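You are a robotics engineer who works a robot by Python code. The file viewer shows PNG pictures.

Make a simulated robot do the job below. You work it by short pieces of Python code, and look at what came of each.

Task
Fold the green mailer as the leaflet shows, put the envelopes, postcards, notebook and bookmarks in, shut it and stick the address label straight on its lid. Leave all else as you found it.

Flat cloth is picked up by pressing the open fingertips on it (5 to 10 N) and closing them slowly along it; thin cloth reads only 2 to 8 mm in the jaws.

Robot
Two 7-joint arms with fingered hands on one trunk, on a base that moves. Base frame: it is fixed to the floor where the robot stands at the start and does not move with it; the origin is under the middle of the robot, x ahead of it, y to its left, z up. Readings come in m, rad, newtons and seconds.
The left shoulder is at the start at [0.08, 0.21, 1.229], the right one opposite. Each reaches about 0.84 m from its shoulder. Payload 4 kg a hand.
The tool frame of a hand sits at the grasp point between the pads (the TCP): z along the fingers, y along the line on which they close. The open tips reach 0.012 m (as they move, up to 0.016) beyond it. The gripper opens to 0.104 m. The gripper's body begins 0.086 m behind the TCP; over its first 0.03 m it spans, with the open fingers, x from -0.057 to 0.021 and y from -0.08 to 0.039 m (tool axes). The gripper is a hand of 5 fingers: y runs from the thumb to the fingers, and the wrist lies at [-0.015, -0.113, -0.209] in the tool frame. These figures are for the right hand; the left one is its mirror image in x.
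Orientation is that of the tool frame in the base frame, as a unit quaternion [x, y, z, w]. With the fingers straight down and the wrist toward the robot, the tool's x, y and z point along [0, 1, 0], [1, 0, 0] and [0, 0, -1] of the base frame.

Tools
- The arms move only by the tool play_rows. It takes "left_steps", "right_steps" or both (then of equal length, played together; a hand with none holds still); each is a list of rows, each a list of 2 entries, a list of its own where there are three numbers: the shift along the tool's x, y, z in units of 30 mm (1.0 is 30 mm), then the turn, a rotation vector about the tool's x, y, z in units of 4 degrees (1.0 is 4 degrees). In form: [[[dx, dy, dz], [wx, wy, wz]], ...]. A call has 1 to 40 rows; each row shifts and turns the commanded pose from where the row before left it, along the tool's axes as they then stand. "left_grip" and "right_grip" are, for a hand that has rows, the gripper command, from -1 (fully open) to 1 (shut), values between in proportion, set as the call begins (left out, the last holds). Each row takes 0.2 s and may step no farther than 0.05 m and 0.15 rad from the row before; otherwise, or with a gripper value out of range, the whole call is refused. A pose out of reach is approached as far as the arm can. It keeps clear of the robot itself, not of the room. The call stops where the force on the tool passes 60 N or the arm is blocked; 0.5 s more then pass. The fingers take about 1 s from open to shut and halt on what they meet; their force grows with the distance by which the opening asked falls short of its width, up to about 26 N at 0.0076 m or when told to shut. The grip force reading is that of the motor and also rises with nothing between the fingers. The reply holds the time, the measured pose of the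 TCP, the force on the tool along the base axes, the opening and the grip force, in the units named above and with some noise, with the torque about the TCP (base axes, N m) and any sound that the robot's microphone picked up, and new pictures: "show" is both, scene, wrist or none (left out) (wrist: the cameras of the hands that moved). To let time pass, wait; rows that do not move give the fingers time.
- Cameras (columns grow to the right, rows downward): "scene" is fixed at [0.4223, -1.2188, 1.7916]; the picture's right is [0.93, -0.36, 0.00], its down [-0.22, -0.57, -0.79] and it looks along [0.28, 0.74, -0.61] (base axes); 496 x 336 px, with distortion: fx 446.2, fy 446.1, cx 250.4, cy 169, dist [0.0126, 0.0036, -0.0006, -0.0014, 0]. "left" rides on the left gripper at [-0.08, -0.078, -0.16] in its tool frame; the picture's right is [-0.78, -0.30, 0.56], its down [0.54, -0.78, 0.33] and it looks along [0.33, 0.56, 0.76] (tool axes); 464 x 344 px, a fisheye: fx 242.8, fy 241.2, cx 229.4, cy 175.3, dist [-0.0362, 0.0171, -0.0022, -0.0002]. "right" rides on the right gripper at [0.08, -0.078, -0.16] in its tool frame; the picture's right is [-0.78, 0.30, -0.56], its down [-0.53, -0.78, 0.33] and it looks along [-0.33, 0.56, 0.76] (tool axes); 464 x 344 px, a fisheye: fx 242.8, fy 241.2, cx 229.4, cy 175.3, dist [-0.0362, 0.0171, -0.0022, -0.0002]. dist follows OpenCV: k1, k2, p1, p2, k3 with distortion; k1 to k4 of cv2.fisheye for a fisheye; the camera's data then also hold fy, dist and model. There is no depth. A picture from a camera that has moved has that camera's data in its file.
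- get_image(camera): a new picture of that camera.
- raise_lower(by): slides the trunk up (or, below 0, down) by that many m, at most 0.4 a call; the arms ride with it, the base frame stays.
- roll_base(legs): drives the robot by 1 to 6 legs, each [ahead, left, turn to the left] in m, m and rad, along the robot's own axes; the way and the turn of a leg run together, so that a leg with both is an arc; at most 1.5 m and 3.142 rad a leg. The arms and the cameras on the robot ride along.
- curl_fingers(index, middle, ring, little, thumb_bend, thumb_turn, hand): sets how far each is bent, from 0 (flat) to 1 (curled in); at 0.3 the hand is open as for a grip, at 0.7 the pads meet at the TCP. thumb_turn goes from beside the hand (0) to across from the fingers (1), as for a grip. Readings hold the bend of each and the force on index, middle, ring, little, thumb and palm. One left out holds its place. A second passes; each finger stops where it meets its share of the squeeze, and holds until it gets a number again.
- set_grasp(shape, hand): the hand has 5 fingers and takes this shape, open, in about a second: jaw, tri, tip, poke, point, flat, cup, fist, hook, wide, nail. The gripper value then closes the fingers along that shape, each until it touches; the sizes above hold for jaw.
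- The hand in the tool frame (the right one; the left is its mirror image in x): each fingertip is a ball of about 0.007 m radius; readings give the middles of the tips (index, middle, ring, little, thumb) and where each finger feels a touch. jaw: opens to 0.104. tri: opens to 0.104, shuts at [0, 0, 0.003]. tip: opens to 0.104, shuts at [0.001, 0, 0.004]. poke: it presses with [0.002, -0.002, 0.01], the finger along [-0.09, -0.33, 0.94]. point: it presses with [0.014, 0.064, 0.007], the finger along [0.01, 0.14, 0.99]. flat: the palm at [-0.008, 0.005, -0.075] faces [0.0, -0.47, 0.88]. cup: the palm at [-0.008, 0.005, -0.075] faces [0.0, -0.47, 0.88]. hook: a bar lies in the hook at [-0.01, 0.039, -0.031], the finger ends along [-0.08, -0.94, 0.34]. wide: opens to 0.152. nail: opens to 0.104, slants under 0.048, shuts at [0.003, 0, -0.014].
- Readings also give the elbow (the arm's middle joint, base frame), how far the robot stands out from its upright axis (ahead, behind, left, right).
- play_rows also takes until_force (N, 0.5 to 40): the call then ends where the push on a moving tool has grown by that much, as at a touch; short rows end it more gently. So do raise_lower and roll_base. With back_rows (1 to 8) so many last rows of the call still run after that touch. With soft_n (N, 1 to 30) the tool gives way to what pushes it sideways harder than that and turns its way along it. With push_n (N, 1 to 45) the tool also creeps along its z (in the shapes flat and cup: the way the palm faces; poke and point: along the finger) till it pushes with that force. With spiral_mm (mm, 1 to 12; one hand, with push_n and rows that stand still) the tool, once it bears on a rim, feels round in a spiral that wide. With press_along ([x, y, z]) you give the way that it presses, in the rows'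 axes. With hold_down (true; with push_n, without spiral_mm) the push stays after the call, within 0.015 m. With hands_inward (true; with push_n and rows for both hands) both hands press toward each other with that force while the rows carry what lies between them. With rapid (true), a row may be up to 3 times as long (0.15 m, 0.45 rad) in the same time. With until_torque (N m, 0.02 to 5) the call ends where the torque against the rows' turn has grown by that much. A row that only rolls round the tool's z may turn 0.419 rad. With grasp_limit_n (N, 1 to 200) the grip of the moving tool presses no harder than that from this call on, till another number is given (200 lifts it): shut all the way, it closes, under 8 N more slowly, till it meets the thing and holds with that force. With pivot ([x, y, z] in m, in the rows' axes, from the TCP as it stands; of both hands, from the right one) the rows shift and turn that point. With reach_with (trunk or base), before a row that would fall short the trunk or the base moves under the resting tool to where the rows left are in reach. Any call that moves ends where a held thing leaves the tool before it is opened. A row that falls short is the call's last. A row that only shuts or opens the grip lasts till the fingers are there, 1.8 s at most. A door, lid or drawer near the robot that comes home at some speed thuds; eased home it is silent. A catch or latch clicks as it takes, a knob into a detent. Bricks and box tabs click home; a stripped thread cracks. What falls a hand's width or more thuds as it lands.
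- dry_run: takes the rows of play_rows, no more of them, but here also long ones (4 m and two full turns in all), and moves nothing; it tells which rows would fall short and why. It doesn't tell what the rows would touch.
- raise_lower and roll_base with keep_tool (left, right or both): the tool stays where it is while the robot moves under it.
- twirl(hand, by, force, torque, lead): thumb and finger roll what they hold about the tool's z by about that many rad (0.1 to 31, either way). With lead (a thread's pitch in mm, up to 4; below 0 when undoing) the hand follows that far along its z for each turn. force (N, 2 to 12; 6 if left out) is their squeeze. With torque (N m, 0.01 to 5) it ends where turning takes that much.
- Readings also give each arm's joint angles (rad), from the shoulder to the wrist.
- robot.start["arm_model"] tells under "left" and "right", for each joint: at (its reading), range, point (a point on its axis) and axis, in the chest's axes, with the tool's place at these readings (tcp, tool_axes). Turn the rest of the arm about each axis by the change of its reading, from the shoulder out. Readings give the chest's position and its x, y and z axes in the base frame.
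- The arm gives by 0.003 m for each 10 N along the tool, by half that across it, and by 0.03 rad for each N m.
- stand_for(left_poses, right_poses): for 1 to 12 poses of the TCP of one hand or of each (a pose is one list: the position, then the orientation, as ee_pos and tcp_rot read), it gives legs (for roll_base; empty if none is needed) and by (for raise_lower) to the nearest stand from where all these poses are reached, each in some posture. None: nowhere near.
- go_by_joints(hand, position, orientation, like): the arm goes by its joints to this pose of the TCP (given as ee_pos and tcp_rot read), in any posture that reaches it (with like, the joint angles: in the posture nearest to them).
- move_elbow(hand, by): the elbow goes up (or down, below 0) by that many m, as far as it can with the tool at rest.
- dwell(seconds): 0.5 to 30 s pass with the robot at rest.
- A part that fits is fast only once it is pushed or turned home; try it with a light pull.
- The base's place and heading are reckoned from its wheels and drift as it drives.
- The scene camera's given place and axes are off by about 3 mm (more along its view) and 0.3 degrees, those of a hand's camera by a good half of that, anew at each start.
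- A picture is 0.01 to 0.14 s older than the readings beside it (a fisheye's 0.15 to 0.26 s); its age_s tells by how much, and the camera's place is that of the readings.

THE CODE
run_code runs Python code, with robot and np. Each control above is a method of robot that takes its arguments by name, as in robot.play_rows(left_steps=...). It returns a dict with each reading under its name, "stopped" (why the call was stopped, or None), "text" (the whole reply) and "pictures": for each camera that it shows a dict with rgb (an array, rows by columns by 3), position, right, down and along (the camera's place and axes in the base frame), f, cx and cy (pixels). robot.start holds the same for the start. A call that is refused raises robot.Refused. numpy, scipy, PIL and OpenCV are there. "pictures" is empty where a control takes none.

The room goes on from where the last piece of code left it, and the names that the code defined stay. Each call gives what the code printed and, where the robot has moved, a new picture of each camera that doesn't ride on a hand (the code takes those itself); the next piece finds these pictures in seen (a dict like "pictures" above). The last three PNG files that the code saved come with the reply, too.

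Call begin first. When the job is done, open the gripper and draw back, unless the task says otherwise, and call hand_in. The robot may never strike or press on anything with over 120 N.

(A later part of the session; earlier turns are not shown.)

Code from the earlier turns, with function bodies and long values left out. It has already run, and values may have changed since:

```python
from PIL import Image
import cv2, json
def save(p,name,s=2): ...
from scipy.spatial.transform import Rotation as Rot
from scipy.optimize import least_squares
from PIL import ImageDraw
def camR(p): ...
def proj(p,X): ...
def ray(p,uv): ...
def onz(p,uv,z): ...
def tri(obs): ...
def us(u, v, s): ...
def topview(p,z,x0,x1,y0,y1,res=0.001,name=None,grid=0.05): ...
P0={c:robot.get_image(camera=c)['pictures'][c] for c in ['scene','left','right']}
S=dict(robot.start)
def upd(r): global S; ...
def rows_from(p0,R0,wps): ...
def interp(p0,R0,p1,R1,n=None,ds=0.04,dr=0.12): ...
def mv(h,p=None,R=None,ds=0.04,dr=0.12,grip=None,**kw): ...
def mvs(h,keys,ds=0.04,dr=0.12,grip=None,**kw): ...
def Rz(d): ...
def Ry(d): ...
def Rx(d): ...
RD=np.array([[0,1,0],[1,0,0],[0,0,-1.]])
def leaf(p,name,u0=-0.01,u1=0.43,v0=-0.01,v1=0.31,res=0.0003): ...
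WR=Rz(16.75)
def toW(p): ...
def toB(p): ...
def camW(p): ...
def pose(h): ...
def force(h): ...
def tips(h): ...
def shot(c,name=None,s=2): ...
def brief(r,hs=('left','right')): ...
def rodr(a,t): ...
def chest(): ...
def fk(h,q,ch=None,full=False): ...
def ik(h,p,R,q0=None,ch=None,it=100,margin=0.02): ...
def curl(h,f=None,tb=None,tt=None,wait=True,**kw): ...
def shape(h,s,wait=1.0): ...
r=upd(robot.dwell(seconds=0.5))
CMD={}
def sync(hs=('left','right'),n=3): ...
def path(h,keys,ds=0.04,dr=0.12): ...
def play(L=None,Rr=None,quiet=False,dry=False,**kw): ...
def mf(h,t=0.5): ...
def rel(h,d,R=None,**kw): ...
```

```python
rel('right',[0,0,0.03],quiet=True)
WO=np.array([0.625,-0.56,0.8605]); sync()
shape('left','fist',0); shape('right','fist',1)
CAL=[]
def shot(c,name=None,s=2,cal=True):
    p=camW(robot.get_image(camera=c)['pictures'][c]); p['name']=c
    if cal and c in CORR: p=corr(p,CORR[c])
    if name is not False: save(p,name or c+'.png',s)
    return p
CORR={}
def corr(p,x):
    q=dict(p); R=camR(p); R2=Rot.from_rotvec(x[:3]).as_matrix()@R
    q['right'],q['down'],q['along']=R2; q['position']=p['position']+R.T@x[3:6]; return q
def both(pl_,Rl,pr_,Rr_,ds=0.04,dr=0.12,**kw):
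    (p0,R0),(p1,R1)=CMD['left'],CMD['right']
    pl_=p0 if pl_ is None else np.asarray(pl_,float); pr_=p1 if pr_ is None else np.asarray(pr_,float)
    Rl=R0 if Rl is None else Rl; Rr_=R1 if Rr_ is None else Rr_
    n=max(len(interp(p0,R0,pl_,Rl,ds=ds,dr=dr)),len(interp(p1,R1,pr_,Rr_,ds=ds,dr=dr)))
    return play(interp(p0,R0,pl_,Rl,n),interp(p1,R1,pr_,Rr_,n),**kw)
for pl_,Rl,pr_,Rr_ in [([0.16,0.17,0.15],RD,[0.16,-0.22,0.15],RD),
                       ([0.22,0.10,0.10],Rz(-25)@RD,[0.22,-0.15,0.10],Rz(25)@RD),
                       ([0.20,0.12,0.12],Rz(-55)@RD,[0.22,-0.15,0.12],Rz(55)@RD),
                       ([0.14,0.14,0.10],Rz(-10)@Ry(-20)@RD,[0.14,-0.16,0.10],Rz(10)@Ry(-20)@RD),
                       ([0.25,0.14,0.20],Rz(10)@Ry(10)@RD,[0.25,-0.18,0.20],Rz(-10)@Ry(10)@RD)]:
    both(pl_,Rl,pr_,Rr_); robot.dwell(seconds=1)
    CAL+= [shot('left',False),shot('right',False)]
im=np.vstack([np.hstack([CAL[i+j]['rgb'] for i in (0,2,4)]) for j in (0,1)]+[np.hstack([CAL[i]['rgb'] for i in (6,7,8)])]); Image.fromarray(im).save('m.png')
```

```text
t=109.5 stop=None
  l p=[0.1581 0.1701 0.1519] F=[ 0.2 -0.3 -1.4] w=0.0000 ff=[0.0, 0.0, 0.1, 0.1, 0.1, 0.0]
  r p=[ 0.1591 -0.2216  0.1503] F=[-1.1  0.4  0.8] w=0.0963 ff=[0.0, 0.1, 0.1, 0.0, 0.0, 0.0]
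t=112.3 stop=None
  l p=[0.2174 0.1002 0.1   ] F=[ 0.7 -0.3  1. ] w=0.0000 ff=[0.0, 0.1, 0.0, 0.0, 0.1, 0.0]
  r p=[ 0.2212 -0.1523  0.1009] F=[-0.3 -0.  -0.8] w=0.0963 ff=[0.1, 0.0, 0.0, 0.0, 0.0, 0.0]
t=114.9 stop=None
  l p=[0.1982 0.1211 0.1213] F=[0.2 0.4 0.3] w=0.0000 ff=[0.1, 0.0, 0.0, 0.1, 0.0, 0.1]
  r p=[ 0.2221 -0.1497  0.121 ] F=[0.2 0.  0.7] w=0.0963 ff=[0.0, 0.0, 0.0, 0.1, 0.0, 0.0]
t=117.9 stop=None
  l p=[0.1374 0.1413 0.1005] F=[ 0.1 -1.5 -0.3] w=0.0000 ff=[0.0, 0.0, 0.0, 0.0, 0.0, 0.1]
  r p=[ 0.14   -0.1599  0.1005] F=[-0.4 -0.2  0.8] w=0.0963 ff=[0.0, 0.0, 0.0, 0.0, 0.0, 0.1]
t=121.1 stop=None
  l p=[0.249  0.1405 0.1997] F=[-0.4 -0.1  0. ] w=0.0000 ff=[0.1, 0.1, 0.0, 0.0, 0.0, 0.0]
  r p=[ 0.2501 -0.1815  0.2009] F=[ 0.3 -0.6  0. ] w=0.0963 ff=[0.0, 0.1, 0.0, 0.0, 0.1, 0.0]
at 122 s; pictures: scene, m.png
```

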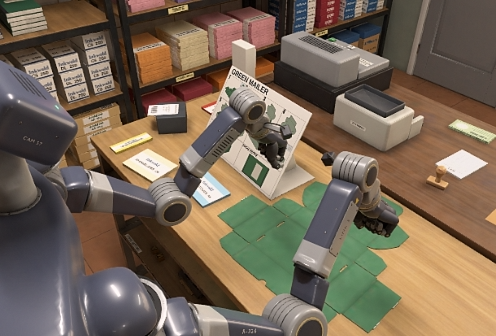

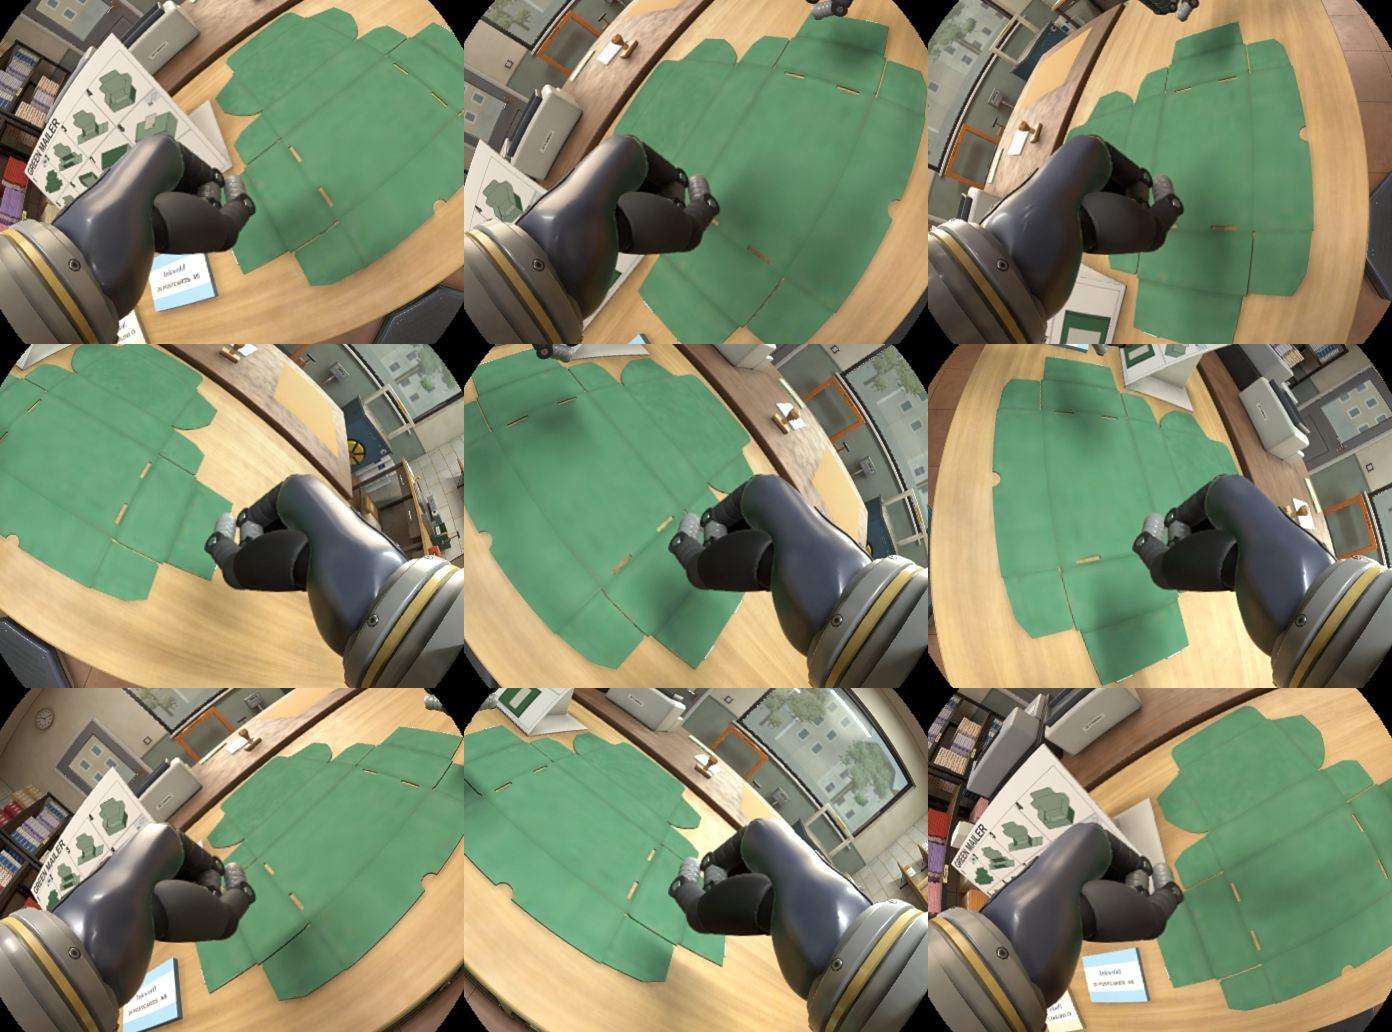

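```python
TH=0.0027
sc=camW(P0['scene']); sc['name']='scene'
def px2w(c,r): return np.array([0.65-r*0.0005,0.35-c*0.0005])
feats=[px2w(*a) for a in [(455,100),(855,68),(447,228),(885,200),(318,295),(1020,235),(1030,348),(330,412),(455,528),(920,493),(310,578),(1080,515),(153,717),(1255,627),(315,690),(1092,625),(475,755),(942,715),(488,920),(956,880),(340,1010),(1118,945),(352,1115),(400,1137),(741,1105),(487,997),(975,958)]]
def green(im):
    im=im.astype(np.float32); return (im[...,1]-im[...,0])/(im.sum(-1)+30)
def patch(p,c,half,res=0.0005,z=0.0015):
    g=np.arange(-half,half+1)*res; Y,X=np.meshgrid(c[1]+g,c[0]+g)
    uv=proj(p,np.stack([X,Y,np.full_like(X,z)],-1)).astype(np.float32)
    H,Wd=p['rgb'].shape[:2]
    ok=(uv[...,0]>3).all() and (uv[...,0]<Wd-4).all() and (uv[...,1]>3).all() and (uv[...,1]<H-4).all()
    im=cv2.remap(p['rgb'],uv[...,0],uv[...,1],cv2.INTER_CUBIC)
    return im,ok
views=CAL+[sc]
obs=[]
for j,c in enumerate(feats):
    cands=[]
    for i,p in enumerate(views):
        im,ok=patch(p,c,30)
        if not ok: continue
        g=green(im); 
        frac_g=(g>0.07).mean(); frac_w=(g<-0.03).mean()
        if frac_g+frac_w<0.8 or frac_w<0.02 or frac_g<0.1 or (im.sum(-1)<120).mean()>0.05: continue
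        d=np.r_[c,0]-p['position']; q=-d[2]/np.linalg.norm(d)**2
        cands.append((q,i))
    if len(cands)<3: continue
    cands.sort(reverse=True); i0=cands[0][1]
    T=green(patch(views[i0],c,28)[0])
    for q,i in cands:
        I=green(patch(views[i],c,60)[0]); M=cv2.matchTemplate(I,T,cv2.TM_CCOEFF_NORMED)
        k=np.unravel_index(M.argmax(),M.shape)
        if M.max()<0.85: continue
        cc=c+(np.array(k)-32)*0.0005
        obs.append((j,i,proj(views[i],np.r_[cc,0.0015])))
print(len(obs))
ids=sorted({o[0] for o in obs})
def res(x):
    C={'left':x[0:6],'right':x[6:12],'scene':x[12:18]}; V=[corr(p,C[p['name']]) for p in views]
    P={j:x[18+2*k:20+2*k] for k,j in enumerate(ids)}
    r=[proj(V[i],np.r_[P[j],0.0015])-uv for j,i,uv in obs]
    pri=np.r_[x[0:3]/0.004,x[3:6]/0.002,x[6:9]/0.004,x[9:12]/0.002,x[12:15]/0.01,x[15:18]/0.01]*0.5
    return np.r_[np.concatenate(r),pri]
x0=np.r_[np.zeros(18),np.concatenate([feats[j] for j in ids])]
sol=least_squares(res,x0,loss='soft_l1',f_scale=0.7)
print(sol.x[:18].reshape(3,6)); r=res(sol.x)[:-18].reshape(-1,2); print(np.sqrt((r**2).mean()),np.median(np.abs(r)))
for i in range(len(views)): 
    m=[k for k,o in enumerate(obs) if o[1]==i]; print(i,len(m),r[m].mean(0),r[m].std(0))
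CORR={'left':sol.x[:6],'right':sol.x[6:12],'scene':sol.x[12:18]}
```

```text
96
[[ 0.0029 -0.0049 -0.0017 -0.0015 -0.0032  0.0019]
 [ 0.003  -0.0026 -0.0004  0.0001  0.0014  0.0001]
 [-0.0028 -0.0088 -0.0089 -0.0007 -0.0033 -0.012 ]]
0.39654506319271593 0.1836879790882051
0 15 [0.2572 0.0637] [0.2637 0.2324]
1 7 [ 0.1199 -0.3375] [0.3655 0.2914]
2 7 [0.4128 0.1143] [0.3106 0.1722]
3 7 [-0.2531  0.175 ] [0.2288 0.3261]
4 7 [-0.0912  0.0038] [0.1631 0.1083]
5 8 [ 0.1976 -0.1887] [0.2817 0.1839]
6 8 [-0.8388 -0.2672] [0.6853 0.4178]
7 5 [-0.5212  0.7812] [0.2753 0.238 ]
8 15 [-0.0662 -0.0101] [0.2118 0.219 ]
9 10 [ 0.1805 -0.01  ] [0.2141 0.1371]
10 7 [ 0.0039 -0.0052] [0.1514 0.0991]
at 122 s; pictures: none, as the robot has not moved
```

```python
P={j:sol.x[18+2*k:20+2*k] for k,j in enumerate(ids)}
for j in (16,17,18,19): print(j,P.get(j))
ctr=np.mean([P[j] for j in (16,17,18,19)],0); d=(P[16]+P[18]-P[17]-P[19]); yaw=np.degrees(np.arctan2(-d[0],d[1])); print(ctr,yaw)
def planeview(p,O,Rm,u0,u1,v0,v1,res=0.0005,name=None,grid=0.02):
    xs=np.arange(u1,u0,-res); ys=np.arange(v1,v0,-res); Y,X=np.meshgrid(ys,xs)
    uv=proj(p,O+X[...,None]*Rm[:,0]+Y[...,None]*Rm[:,1]).astype(np.float32)
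    I=Image.fromarray(cv2.remap(p['rgb'],uv[...,0],uv[...,1],cv2.INTER_CUBIC)); D=ImageDraw.Draw(I,'RGBA')
    if grid:
        for x in np.arange(np.ceil(u0/grid)*grid,u1,grid):
            r=(u1-x)/res; D.line([(0,r),(I.width,r)],fill=(0,0,255,40)); D.text((2,r),'%.0f'%(x*1000),fill=(255,0,0,255))
        for y in np.arange(np.ceil(v0/grid)*grid,v1,grid):
            c=(v1-y)/res; D.line([(c,0),(c,I.height)],fill=(0,0,255,40)); D.text((c,2),'%.0f'%(y*1000),fill=(255,0,0,255))
    if name: I.save(name)
    return I
V=[corr(p,CORR[p['name']]) for p in CAL]
planeview(V[8],np.r_[ctr,TH],Rz(yaw),-0.18,0.40,-0.30,0.30,0.0005,'a.png')
planeview(V[9],np.r_[ctr,TH],Rz(yaw),-0.18,0.40,-0.30,0.30,0.0005,'b.png')
planeview(V[5],np.r_[ctr,TH],Rz(yaw),-0.17,0.10,-0.29,-0.05,0.0002,'c.png',0.01)
```

```text
16 [0.2743 0.1116]
17 None
18 [0.191  0.1038]
19 [ 0.209  -0.1302]
Traceback (most recent call last):
  File "code19", line 4, in <module>
    ctr=np.mean([P[j] for j in (16,17,18,19)],0); d=(P[16]+P[18]-P[17]-P[19]); yaw=np.degrees(np.arctan2(-d[0],d[1])); print(ctr,yaw)
                 ~^^^
KeyError: 17
at 122 s; pictures: none, as the robot has not moved
```

```python
ctr=(P[16]+P[19])/2; d=(P[18]-P[19]); yaw=np.degrees(np.arctan2(-d[0],d[1])); print(ctr,yaw)
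def planeview(p,O,Rm,u0,u1,v0,v1,res=0.0005,name=None,grid=0.02):
    xs=np.arange(u1,u0,-res); ys=np.arange(v1,v0,-res); Y,X=np.meshgrid(ys,xs)
    uv=proj(p,O+X[...,None]*Rm[:,0]+Y[...,None]*Rm[:,1]).astype(np.float32)
    I=Image.fromarray(cv2.remap(p['rgb'],uv[...,0],uv[...,1],cv2.INTER_CUBIC)); D=ImageDraw.Draw(I,'RGBA')
    if grid:
        for x in np.arange(np.ceil(u0/grid)*grid,u1,grid):
            r=(u1-x)/res; D.line([(0,r),(I.width,r)],fill=(0,0,255,40)); D.text((2,r),'%.0f'%(x*1000),fill=(255,0,0,255))
        for y in np.arange(np.ceil(v0/grid)*grid,v1,grid):
            c=(v1-y)/res; D.line([(c,0),(c,I.height)],fill=(0,0,255,40)); D.text((c,2),'%.0f'%(y*1000),fill=(255,0,0,255))
    if name: I.save(name)
    return I
V=[corr(p,CORR[p['name']]) for p in CAL]
planeview(V[8],np.r_[ctr,TH],Rz(yaw),-0.18,0.40,-0.30,0.30,0.0005,'a.png')
planeview(V[9],np.r_[ctr,TH],Rz(yaw),-0.18,0.40,-0.30,0.30,0.0005,'b.png')
planeview(V[5],np.r_[ctr,TH],Rz(yaw),-0.17,0.10,-0.29,-0.05,0.0002,'c.png',0.01)
```

```text
[ 0.2417 -0.0093] 4.400818073247663
at 122 s; pictures: a.png, b.png, c.png
```

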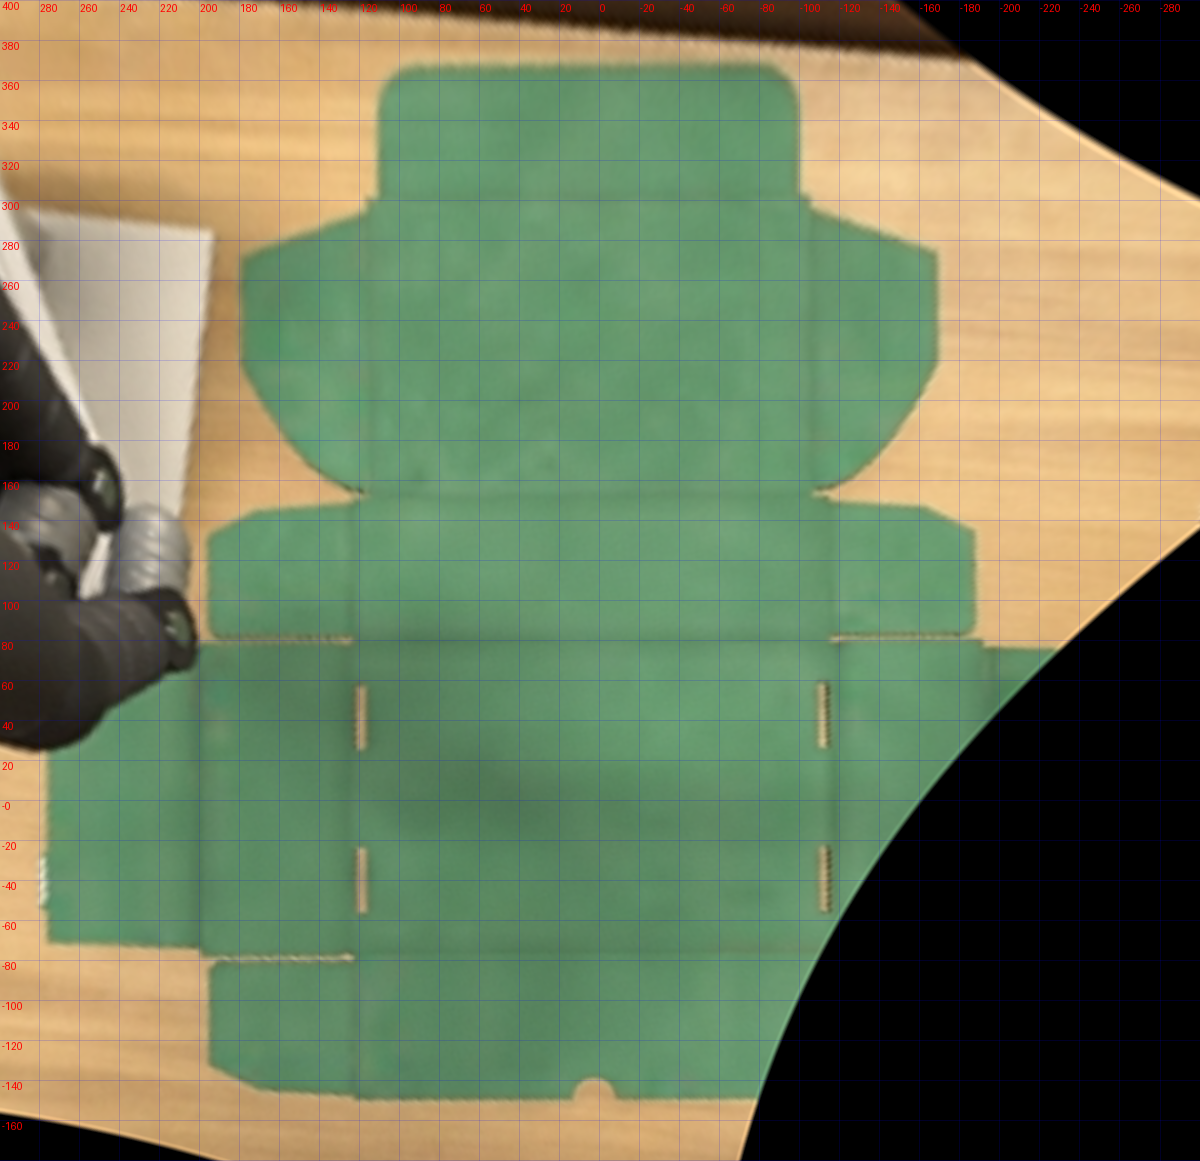

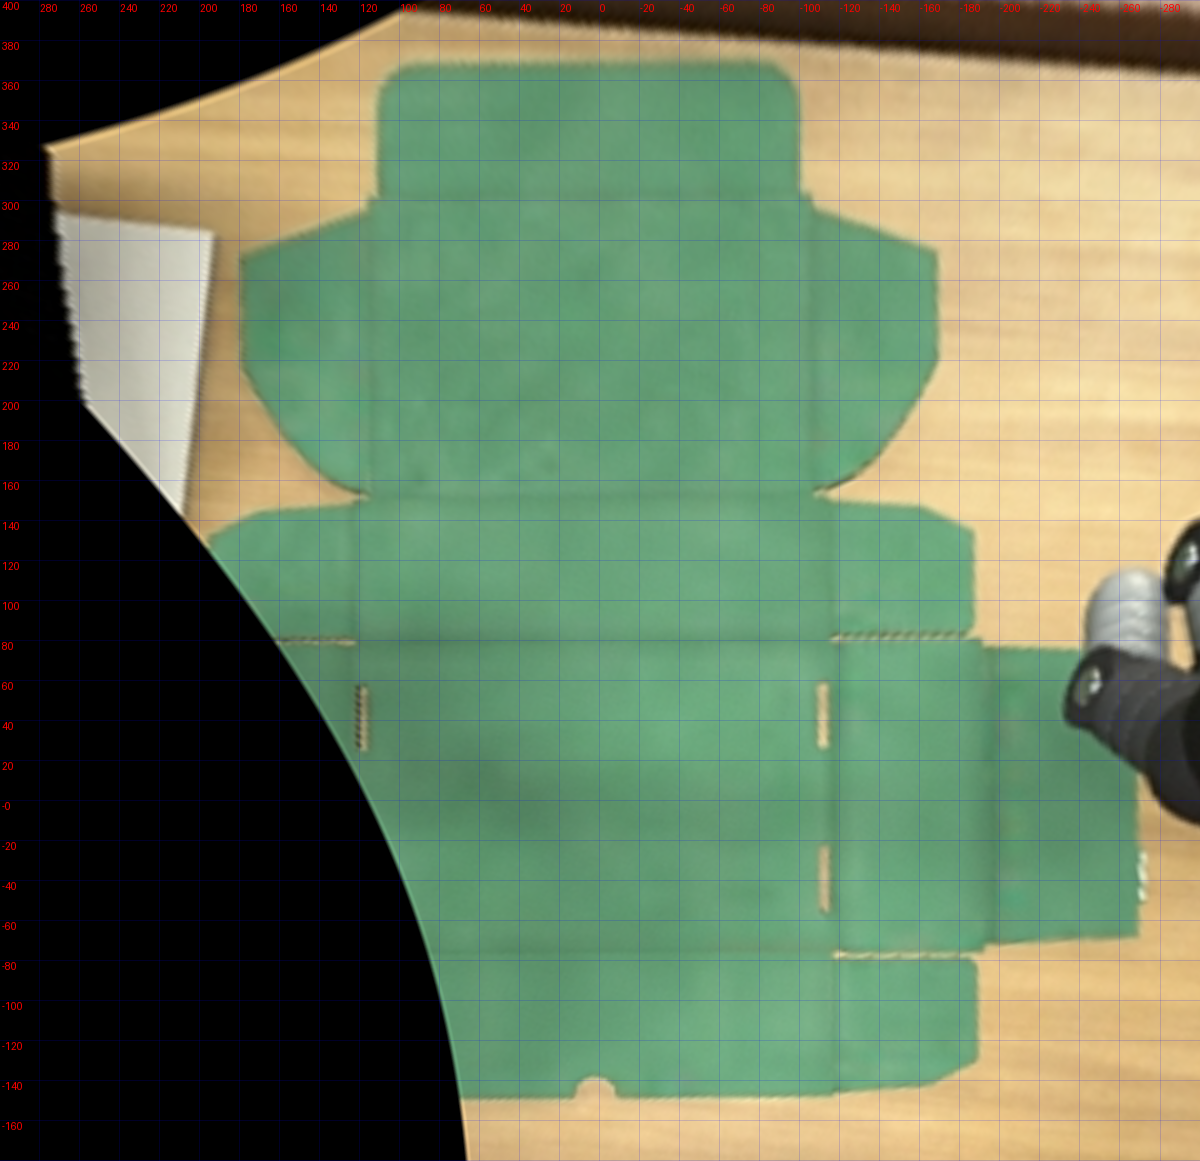

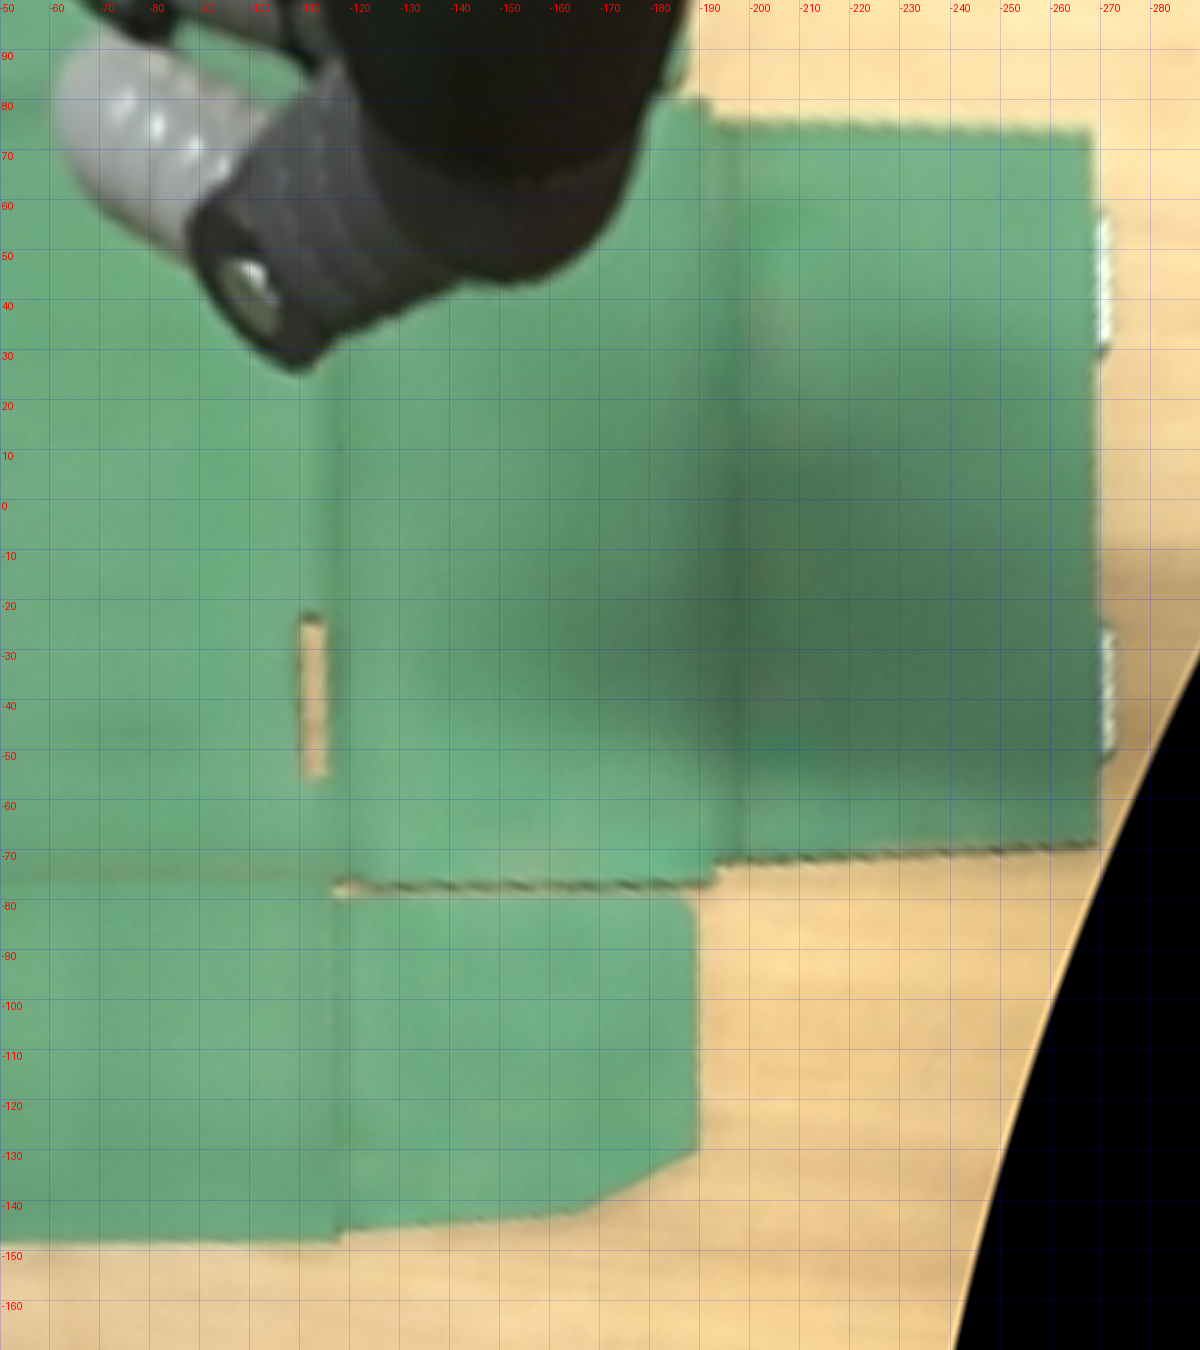

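```python
BX=dict(x=0.2417+0.0012,y=-0.0093+0.0036,yaw=4.7,F=0,B=0,lid=0,tuck=0,dL=0,dR=0,eFL=0,eFR=0,eBL=0,eBR=0,sL=0,sR=0,iL=0,iR=0)
HU,HV,HH=0.0775,0.1225,0.0725
def hinge(T,p,ax,deg):
    R=rodr(np.array(ax,float),np.radians(deg)); p=np.array(p,float)
    return (T[0]@R, T[0]@(p-R@p)+T[1])
def frames(b):
    T={'base':(Rz(b['yaw']),np.array([b['x'],b['y'],TH/2]))}
    T['F']=hinge(T['base'],[-HU,0,0],[0,1,0],b['F']); T['B']=hinge(T['base'],[HU,0,0],[0,-1,0],b['B'])
    T['lid']=hinge(T['B'],[0.150,0,0],[0,-1,0],b['lid']); T['tuck']=hinge(T['lid'],[0.301,0,0],[0,-1,0],b['tuck'])
    for s,n in ((1,'L'),(-1,'R')):
        T['d'+n]=hinge(T['lid'],[0,s*0.111,0],[s,0,0],b['d'+n])
        T['eF'+n]=hinge(T['F'],[0,s*0.120,0],[s,0,0],b['eF'+n]); T['eB'+n]=hinge(T['B'],[0,s*0.120,0],[s,0,0],b['eB'+n])
        T['s'+n]=hinge(T['base'],[0,s*HV,0],[s,0,0],b['s'+n])
        T['p'+n]=hinge(T['s'+n],[0,s*0.196,0],[s,0,0],b['i'+n]/2); T['i'+n]=hinge(T['p'+n],[0,s*0.202,0],[s,0,0],b['i'+n]/2)
    return T
def mir(P,su,sv): return [(su*a,sv*b) for a,b in P]
POLY={'base':[(-77.5,-122.5),(-77.5,122.5),(77.5,122.5),(77.5,-122.5)],
 'F':[(-77.5,-120),(-77.5,120),(-150,120),(-150,10.5),(-142,7.5),(-139.5,0),(-142,-7.5),(-150,-10.5),(-150,-120)],
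 'B':[(77.5,-120),(77.5,120),(150,120),(150,-120)],
 'lid':[(150,-111),(150,111),(301,111),(301,-111)],
 'tuck':[(301,-105),(301,105),(349,105),(362,100),(367,87),(367,-87),(362,-100),(349,-105)]}
for s,n in ((1,'L'),(-1,'R')):
    ear=[(81,120),(81,189),(84,192),(131,192),(144,167),(148,120)]
    POLY['eF'+n]=mir(ear,-1,s); POLY['eB'+n]=mir(ear,1,s)
    POLY['d'+n]=mir([(152,111),(156,124),(168,142),(218,174),(272,174),(294,111)],1,s)
    POLY['s'+n]=mir([(-78,122.5),(-78,196),(78,196),(78,122.5)],1,s)
    POLY['p'+n]=mir([(-74,196),(-74,202),(74,202),(74,196)],1,s)
    POLY['i'+n]=mir([(-74,202),(-71,272),(-54,272),(-53,275.5),(-29,275.5),(-28,272),(28,272),(29,275.5),(53,275.5),(54,272),(71,272),(74,202)],1,s)
SLOTS=[mir([(25,113.5),(25,119),(57,119),(57,113.5)],a,b) for a in (1,-1) for b in (1,-1)]
def pt(b,n,u,v,w=0):
    R,t=frames(b)[n]; return R@np.array([u,v,w])/1000+t
def polys(b,w=0):
    T=frames(b); out={}
    for n,Pn in POLY.items(): out[n]=np.array([[u/1000,v/1000,w] for u,v in Pn])@T[n][0].T+T[n][1]
    for k,Pn in enumerate(SLOTS): out['slot%d'%k]=np.array([[u/1000,v/1000,TH/2] for u,v in Pn])@T['base'][0].T+T['base'][1]
    return out
def over(p,b=None,name=None,s=3,crop=None,pts=None,only=None,alpha=170):
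    I=Image.fromarray(p['rgb']); I=I.resize((I.width*s,I.height*s),Image.LANCZOS); D=ImageDraw.Draw(I,'RGBA')
    if b is not None:
        for n,Q in polys(b).items():
            if only and n not in only: continue
            for a,c in zip(Q,np.roll(Q,-1,0)):
                uv=(proj(p,np.linspace(a,c,10))+0.5)*s-0.5
                if (uv>-5000).all(): D.line([tuple(x) for x in uv],fill=(255,0,255,alpha),width=1)
    if pts is not None:
        for x in pts:
            u,v=(proj(p,x)+0.5)*s-0.5; D.ellipse([u-3,v-3,u+3,v+3],outline=(255,0,0,255))
    if crop: I=I.crop(crop)
    if name: I.save(name)
    return I
over(V[8],BX,'a.png'); over(corr(sc,CORR['scene']),BX,'b.png'); over(V[5],BX,'c.png')
for u,v in [(1362/3,150/3),(1368/3,200/3),(1345/3,290/3)]: pass
for uv in [(1362-928,150),(1368-928,200),(1345-928,300)]: print(onz(V[4],uv,0))
topview(V[4],0,-0.02,0.06,-0.3,0.3,0.0005,'d.png',0.01)
```

```text
[0.0191 0.0043 0.    ]
[0.0151 0.0651 0.    ]
[0.0308 0.1758 0.    ]
at 122 s; pictures: b.png, c.png, d.png
```

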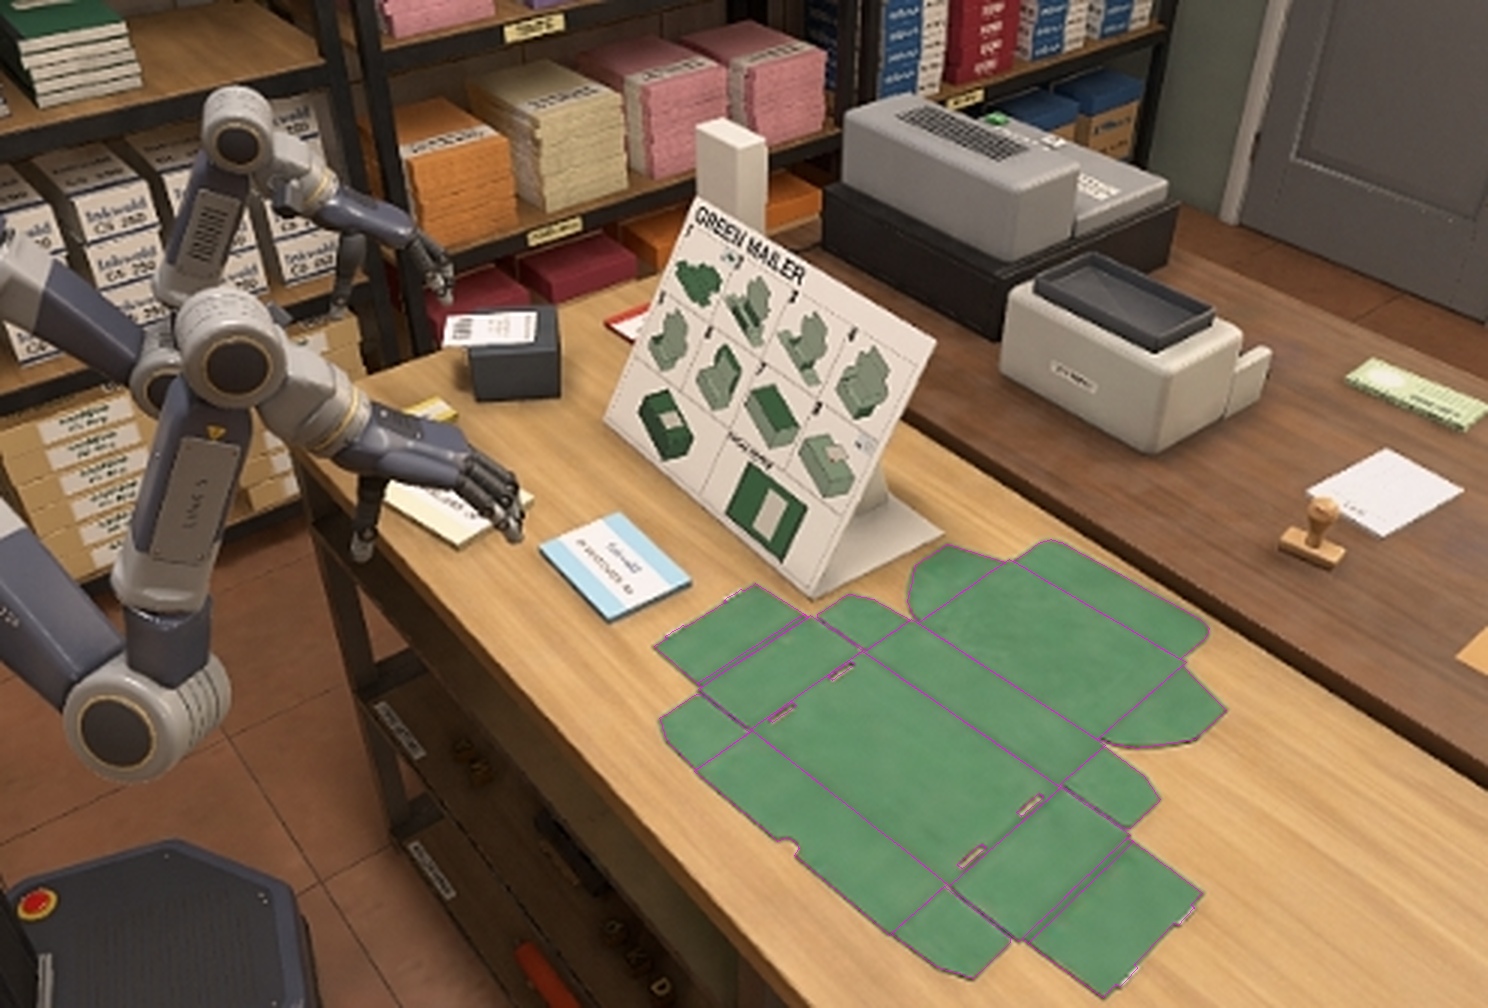

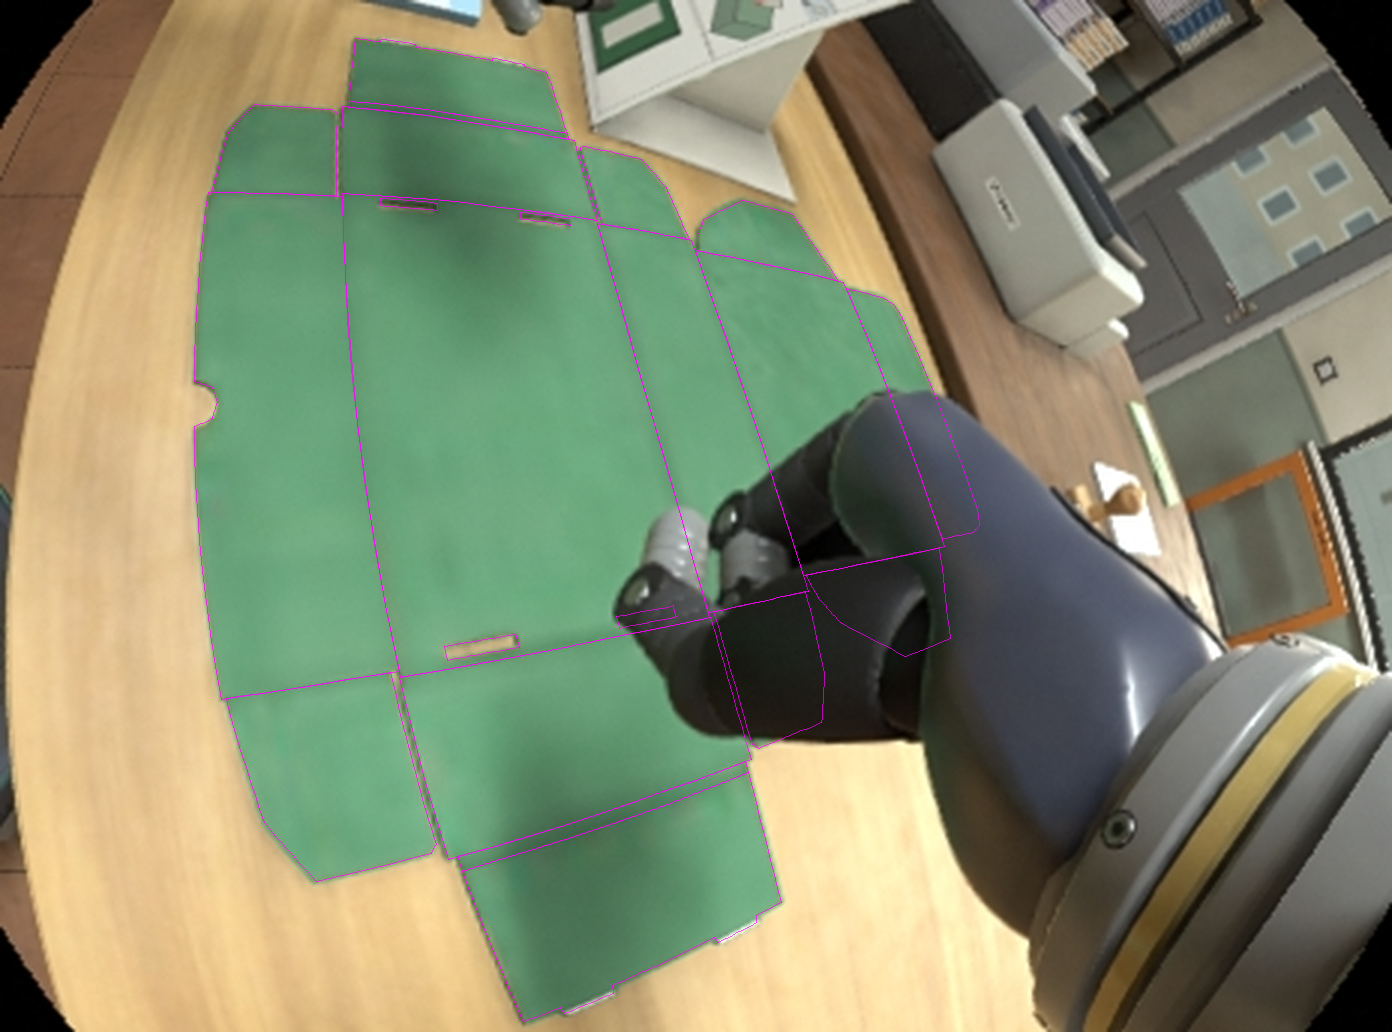

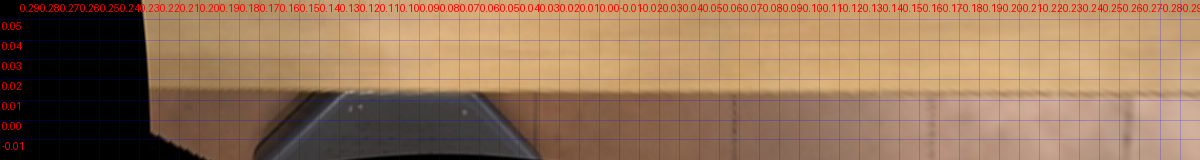

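```python
XE=0.014
shape('left','poke',0); shape('right','poke',2.5)
print(S['left_bend'],S['right_bend'],S['left_fingertips'][0],S['right_fingertips'][0])
RL=Rz(-35)@RD; RR=Rz(35)@RD
a=pt(BX,'base',0,85); b=pt(BX,'base',0,-85)
zc=0.0027+0.0100
both(np.r_[a[:2],0.04],RL,np.r_[b[:2],0.04],RR)
both(np.r_[a[:2],zc+0.003],RL,np.r_[b[:2],zc+0.003],RR,ds=0.01,quiet=True)
both(np.r_[a[:2],zc-0.0015],RL,np.r_[b[:2],zc-0.0015],RR,ds=0.001)
upd(robot.dwell(seconds=0.5)); print(S['left_mean force'],S['right_mean force'],tips('left')[0],tips('right')[0])
```

```text
[0.71, 0.93, 0.95, 0.96, 1.0, 1.0] [0.71, 0.93, 0.95, 0.96, 1.0, 1.0] [-0.003, 0.0014, 0.0035] [0.0017, 0.0005, 0.0032]
t=130.2 stop=None
  l p=[0.2352 0.081  0.0412] F=[0.3 0.4 1.1] w=0.0000 ff=[0.0, 0.0, 0.0, 0.1, 0.1, 0.0]
  r p=[ 0.2513 -0.0894  0.0398] F=[-1.1 -0.1 -0.4] w=0.0000 ff=[0.0, 0.1, 0.0, 0.1, 0.0, 0.1]
t=132.4 stop=None
  l p=[0.2348 0.0799 0.0141] F=[-0.2 -0.7  1.4] w=0.0000 ff=[1.4, 0.0, 0.0, 0.1, 0.1, 0.0]
  r p=[ 0.2511 -0.0889  0.0142] F=[0.4 1.2 3. ] w=0.0000 ff=[2.6, 0.0, 0.0, 0.0, 0.0, 0.0]
  extra {'left_touch': [[-0.0048, 0.0039, 0.0111], None, None, None, None], 'right_touch': [[0.0052, 0.003, 0.0114], None, None, None, None]}
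[0.01, -0.42, 1.31] [0.51, 0.9, 2.1] [0.2345 0.0777 0.0105] [ 0.2471 -0.0874  0.0106]
at 133 s; pictures: scene
```

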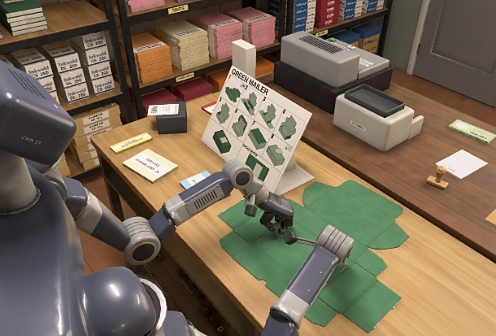

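```python
both(CMD['left'][0]+[0,0,-0.0012],None,CMD['right'][0]+[0,0,-0.001],None,ds=0.001)
def slide(b0,b1,n):
    L=[];Rr=[]
    for i in range(1,n+1):
        f=i/n; c0=np.array([b0['x'],b0['y'],0]); c=c0+f*(np.array([b1['x'],b1['y'],0])-c0); Rm=Rz(f*(b1['yaw']-b0['yaw']))
        L.append((c+Rm@(CMD['left'][0]-c0),Rm@CMD['left'][1])); Rr.append((c+Rm@(CMD['right'][0]-c0),Rm@CMD['right'][1]))
    return play(L,Rr)
B1=dict(BX,x=0.215,y=-0.04,yaw=2)
slide(BX,B1,8); BX=B1
upd(robot.dwell(seconds=0.5))
over(shot('scene',False),BX,'a.png',crop=(500,400,1400,1008))
```

```text
t=133.8 stop=None
  l p=[0.2347 0.0807 0.0127] F=[-0.1 -1.1  2.1] w=0.0000 ff=[2.7, 0.0, 0.0, 0.0, 0.0, 0.0]
  r p=[ 0.2492 -0.0897  0.0131] F=[-0.5 -0.7  3.7] w=0.0000 ff=[3.5, 0.0, 0.0, 0.0, 0.1, 0.0]
  extra {'left_touch': [[-0.0044, 0.0033, 0.0098], None, None, None, None], 'right_touch': [[0.0054, 0.003, 0.0095], None, None, None, None]}
t=135.9 stop=None
  l p=[0.2106 0.0457 0.0129] F=[1.6 1.  2.8] w=0.0000 ff=[2.8, 0.0, 0.0, 0.0, 0.0, 0.0]
  r p=[ 0.2187 -0.1228  0.0133] F=[0.8 2.7 4.5] w=0.0000 ff=[5.4, 0.1, 0.1, 0.0, 0.1, 0.0]
  extra {'left_touch': [[-0.0051, 0.0028, 0.0102], None, None, None, None], 'right_touch': [[0.0048, 0.0063, 0.0102], None, None, None, None]}
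at 136 s; pictures: scene, a.png
```

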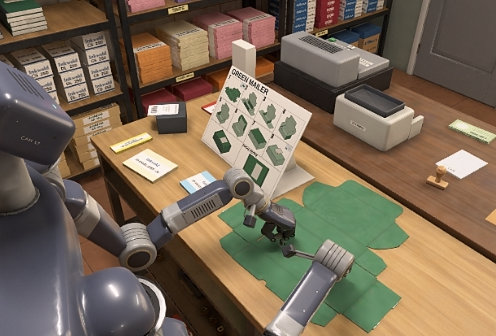

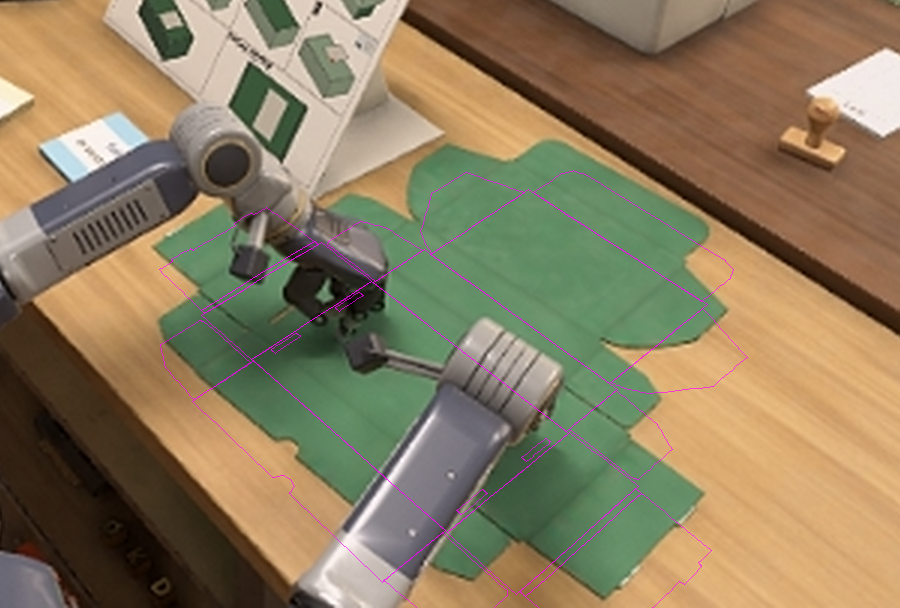

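```python
BX=dict(BX,x=0.2429,y=-0.0057,yaw=4.7)
both(CMD['left'][0]+[0,0,0.05],None,CMD['right'][0]+[0,0,0.05],None,quiet=True)
curl('left',0.1,0.0,0.0,wait=False); curl('right',0.1,0.0,0.0); upd(robot.dwell(seconds=1))
print(S['left_bend'],S['right_bend'],S['left_fingertips'],S['right_fingertips'])
def at(h,k,X,R):
    # TCP position that puts fingertip k (or a tool point) at X
    t=np.array(S[h+'_fingertips'][k]) if np.isscalar(k) else np.asarray(k)
    return np.asarray(X,float)-R@t
RL=Rz(-25)@Ry(-10)@RD; RR=Rz(25)@Ry(-10)@RD
a=pt(BX,'base',30,80); b=pt(BX,'base',30,-80)
both(at('left',1,np.r_[a[:2],0.04],RL),RL,at('right',1,np.r_[b[:2],0.04],RR),RR)
print(tips('left'),tips('right'))
both(at('left',1,np.r_[a[:2],0.012],RL),RL,at('right',1,np.r_[b[:2],0.012],RR),RR,ds=0.01)
both(CMD['left'][0]+[0,0,-0.006],None,CMD['right'][0]+[0,0,-0.006],None,ds=0.002)
upd(robot.dwell(seconds=0.5)); print(S['left_mean force'],S['right_mean force'],tips('left'),tips('right'))
shot('left'); shot('right');
```

```text
[0.08, 0.1, 0.1, 0.09, 0.01, 0.0] [0.2, 0.1, 0.1, 0.09, 0.0, 0.06] [[-0.009, 0.0859, -0.0141], [0.0107, 0.0916, -0.0085], [0.0297, 0.0863, -0.0137], [0.0511, 0.0714, -0.0306], [-0.1068, -0.0453, -0.0898]] [[0.008, 0.0717, -0.0027], [-0.011, 0.0915, -0.0072], [-0.0308, 0.0871, -0.0128], [-0.0501, 0.0703, -0.0296], [0.108, -0.0463, -0.0897]]
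t=145.4 stop=None
  l p=[0.1786 0.1067 0.0147] F=[-0.  -0.1  1.1] w=0.1657 ff=[0.1, 0.1, 0.0, 0.0, 0.0, 0.0]
  r p=[ 0.195 -0.109  0.017] F=[-0.5  0.3 -0.1] w=0.1659 ff=[0.0, 0.0, 0.0, 0.0, 0.0, 0.0]
[[0.2496 0.0642 0.0432]
 [0.2638 0.0793 0.0386]
 [0.2673 0.0999 0.0431]
 [0.2593 0.126  0.0568]
 [0.0797 0.035  0.0958]] [[ 0.2655 -0.0658  0.0446]
 [ 0.2802 -0.0818  0.0403]
 [ 0.2836 -0.102   0.0451]
 [ 0.2735 -0.1285  0.0575]
 [ 0.0939 -0.0366  0.097 ]]
t=146.4 stop=None
  l p=[ 0.1796  0.1043 -0.0116] F=[-0.4 -0.9  0. ] w=0.1657 ff=[0.1, 0.0, 0.0, 0.0, 0.1, 0.1]
  r p=[ 0.1929 -0.1106 -0.0103] F=[ 0.5 -0.6 -0.1] w=0.1659 ff=[0.0, 0.0, 0.0, 0.1, 0.0, 0.0]
t=147.6 stop=None
  l p=[ 0.1804  0.1055 -0.0159] F=[-0.3  1.   2. ] w=0.1657 ff=[0.0, 2.1, 0.0, 0.1, 0.1, 0.1]
  r p=[ 0.194  -0.1087 -0.0158] F=[-1.5  0.6  0.6] w=0.1659 ff=[0.1, 0.6, 0.0, 0.0, 0.0, 0.0]
  extra {'left_touch': [None, [0.0109, 0.0925, -0.0018], None, None, None], 'right_touch': [None, [-0.0113, 0.0918, -0.0022], None, None, None]}
[0.51, 0.52, 2.13] [-0.17, 0.21, 1.02] [[0.2508 0.0627 0.0131]
 [0.2664 0.0766 0.0098]
 [0.2686 0.0984 0.0131]
 [0.2605 0.1245 0.0269]
 [0.0805 0.0337 0.0646]] [[ 0.2647 -0.0652  0.0122]
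 [ 0.2803 -0.0804  0.0087]
 [ 0.2828 -0.1014  0.0128]
 [ 0.2727 -0.1279  0.0251]
 [ 0.0926 -0.0365  0.0636]]
at 148 s; pictures: scene, left.png, right.png
```

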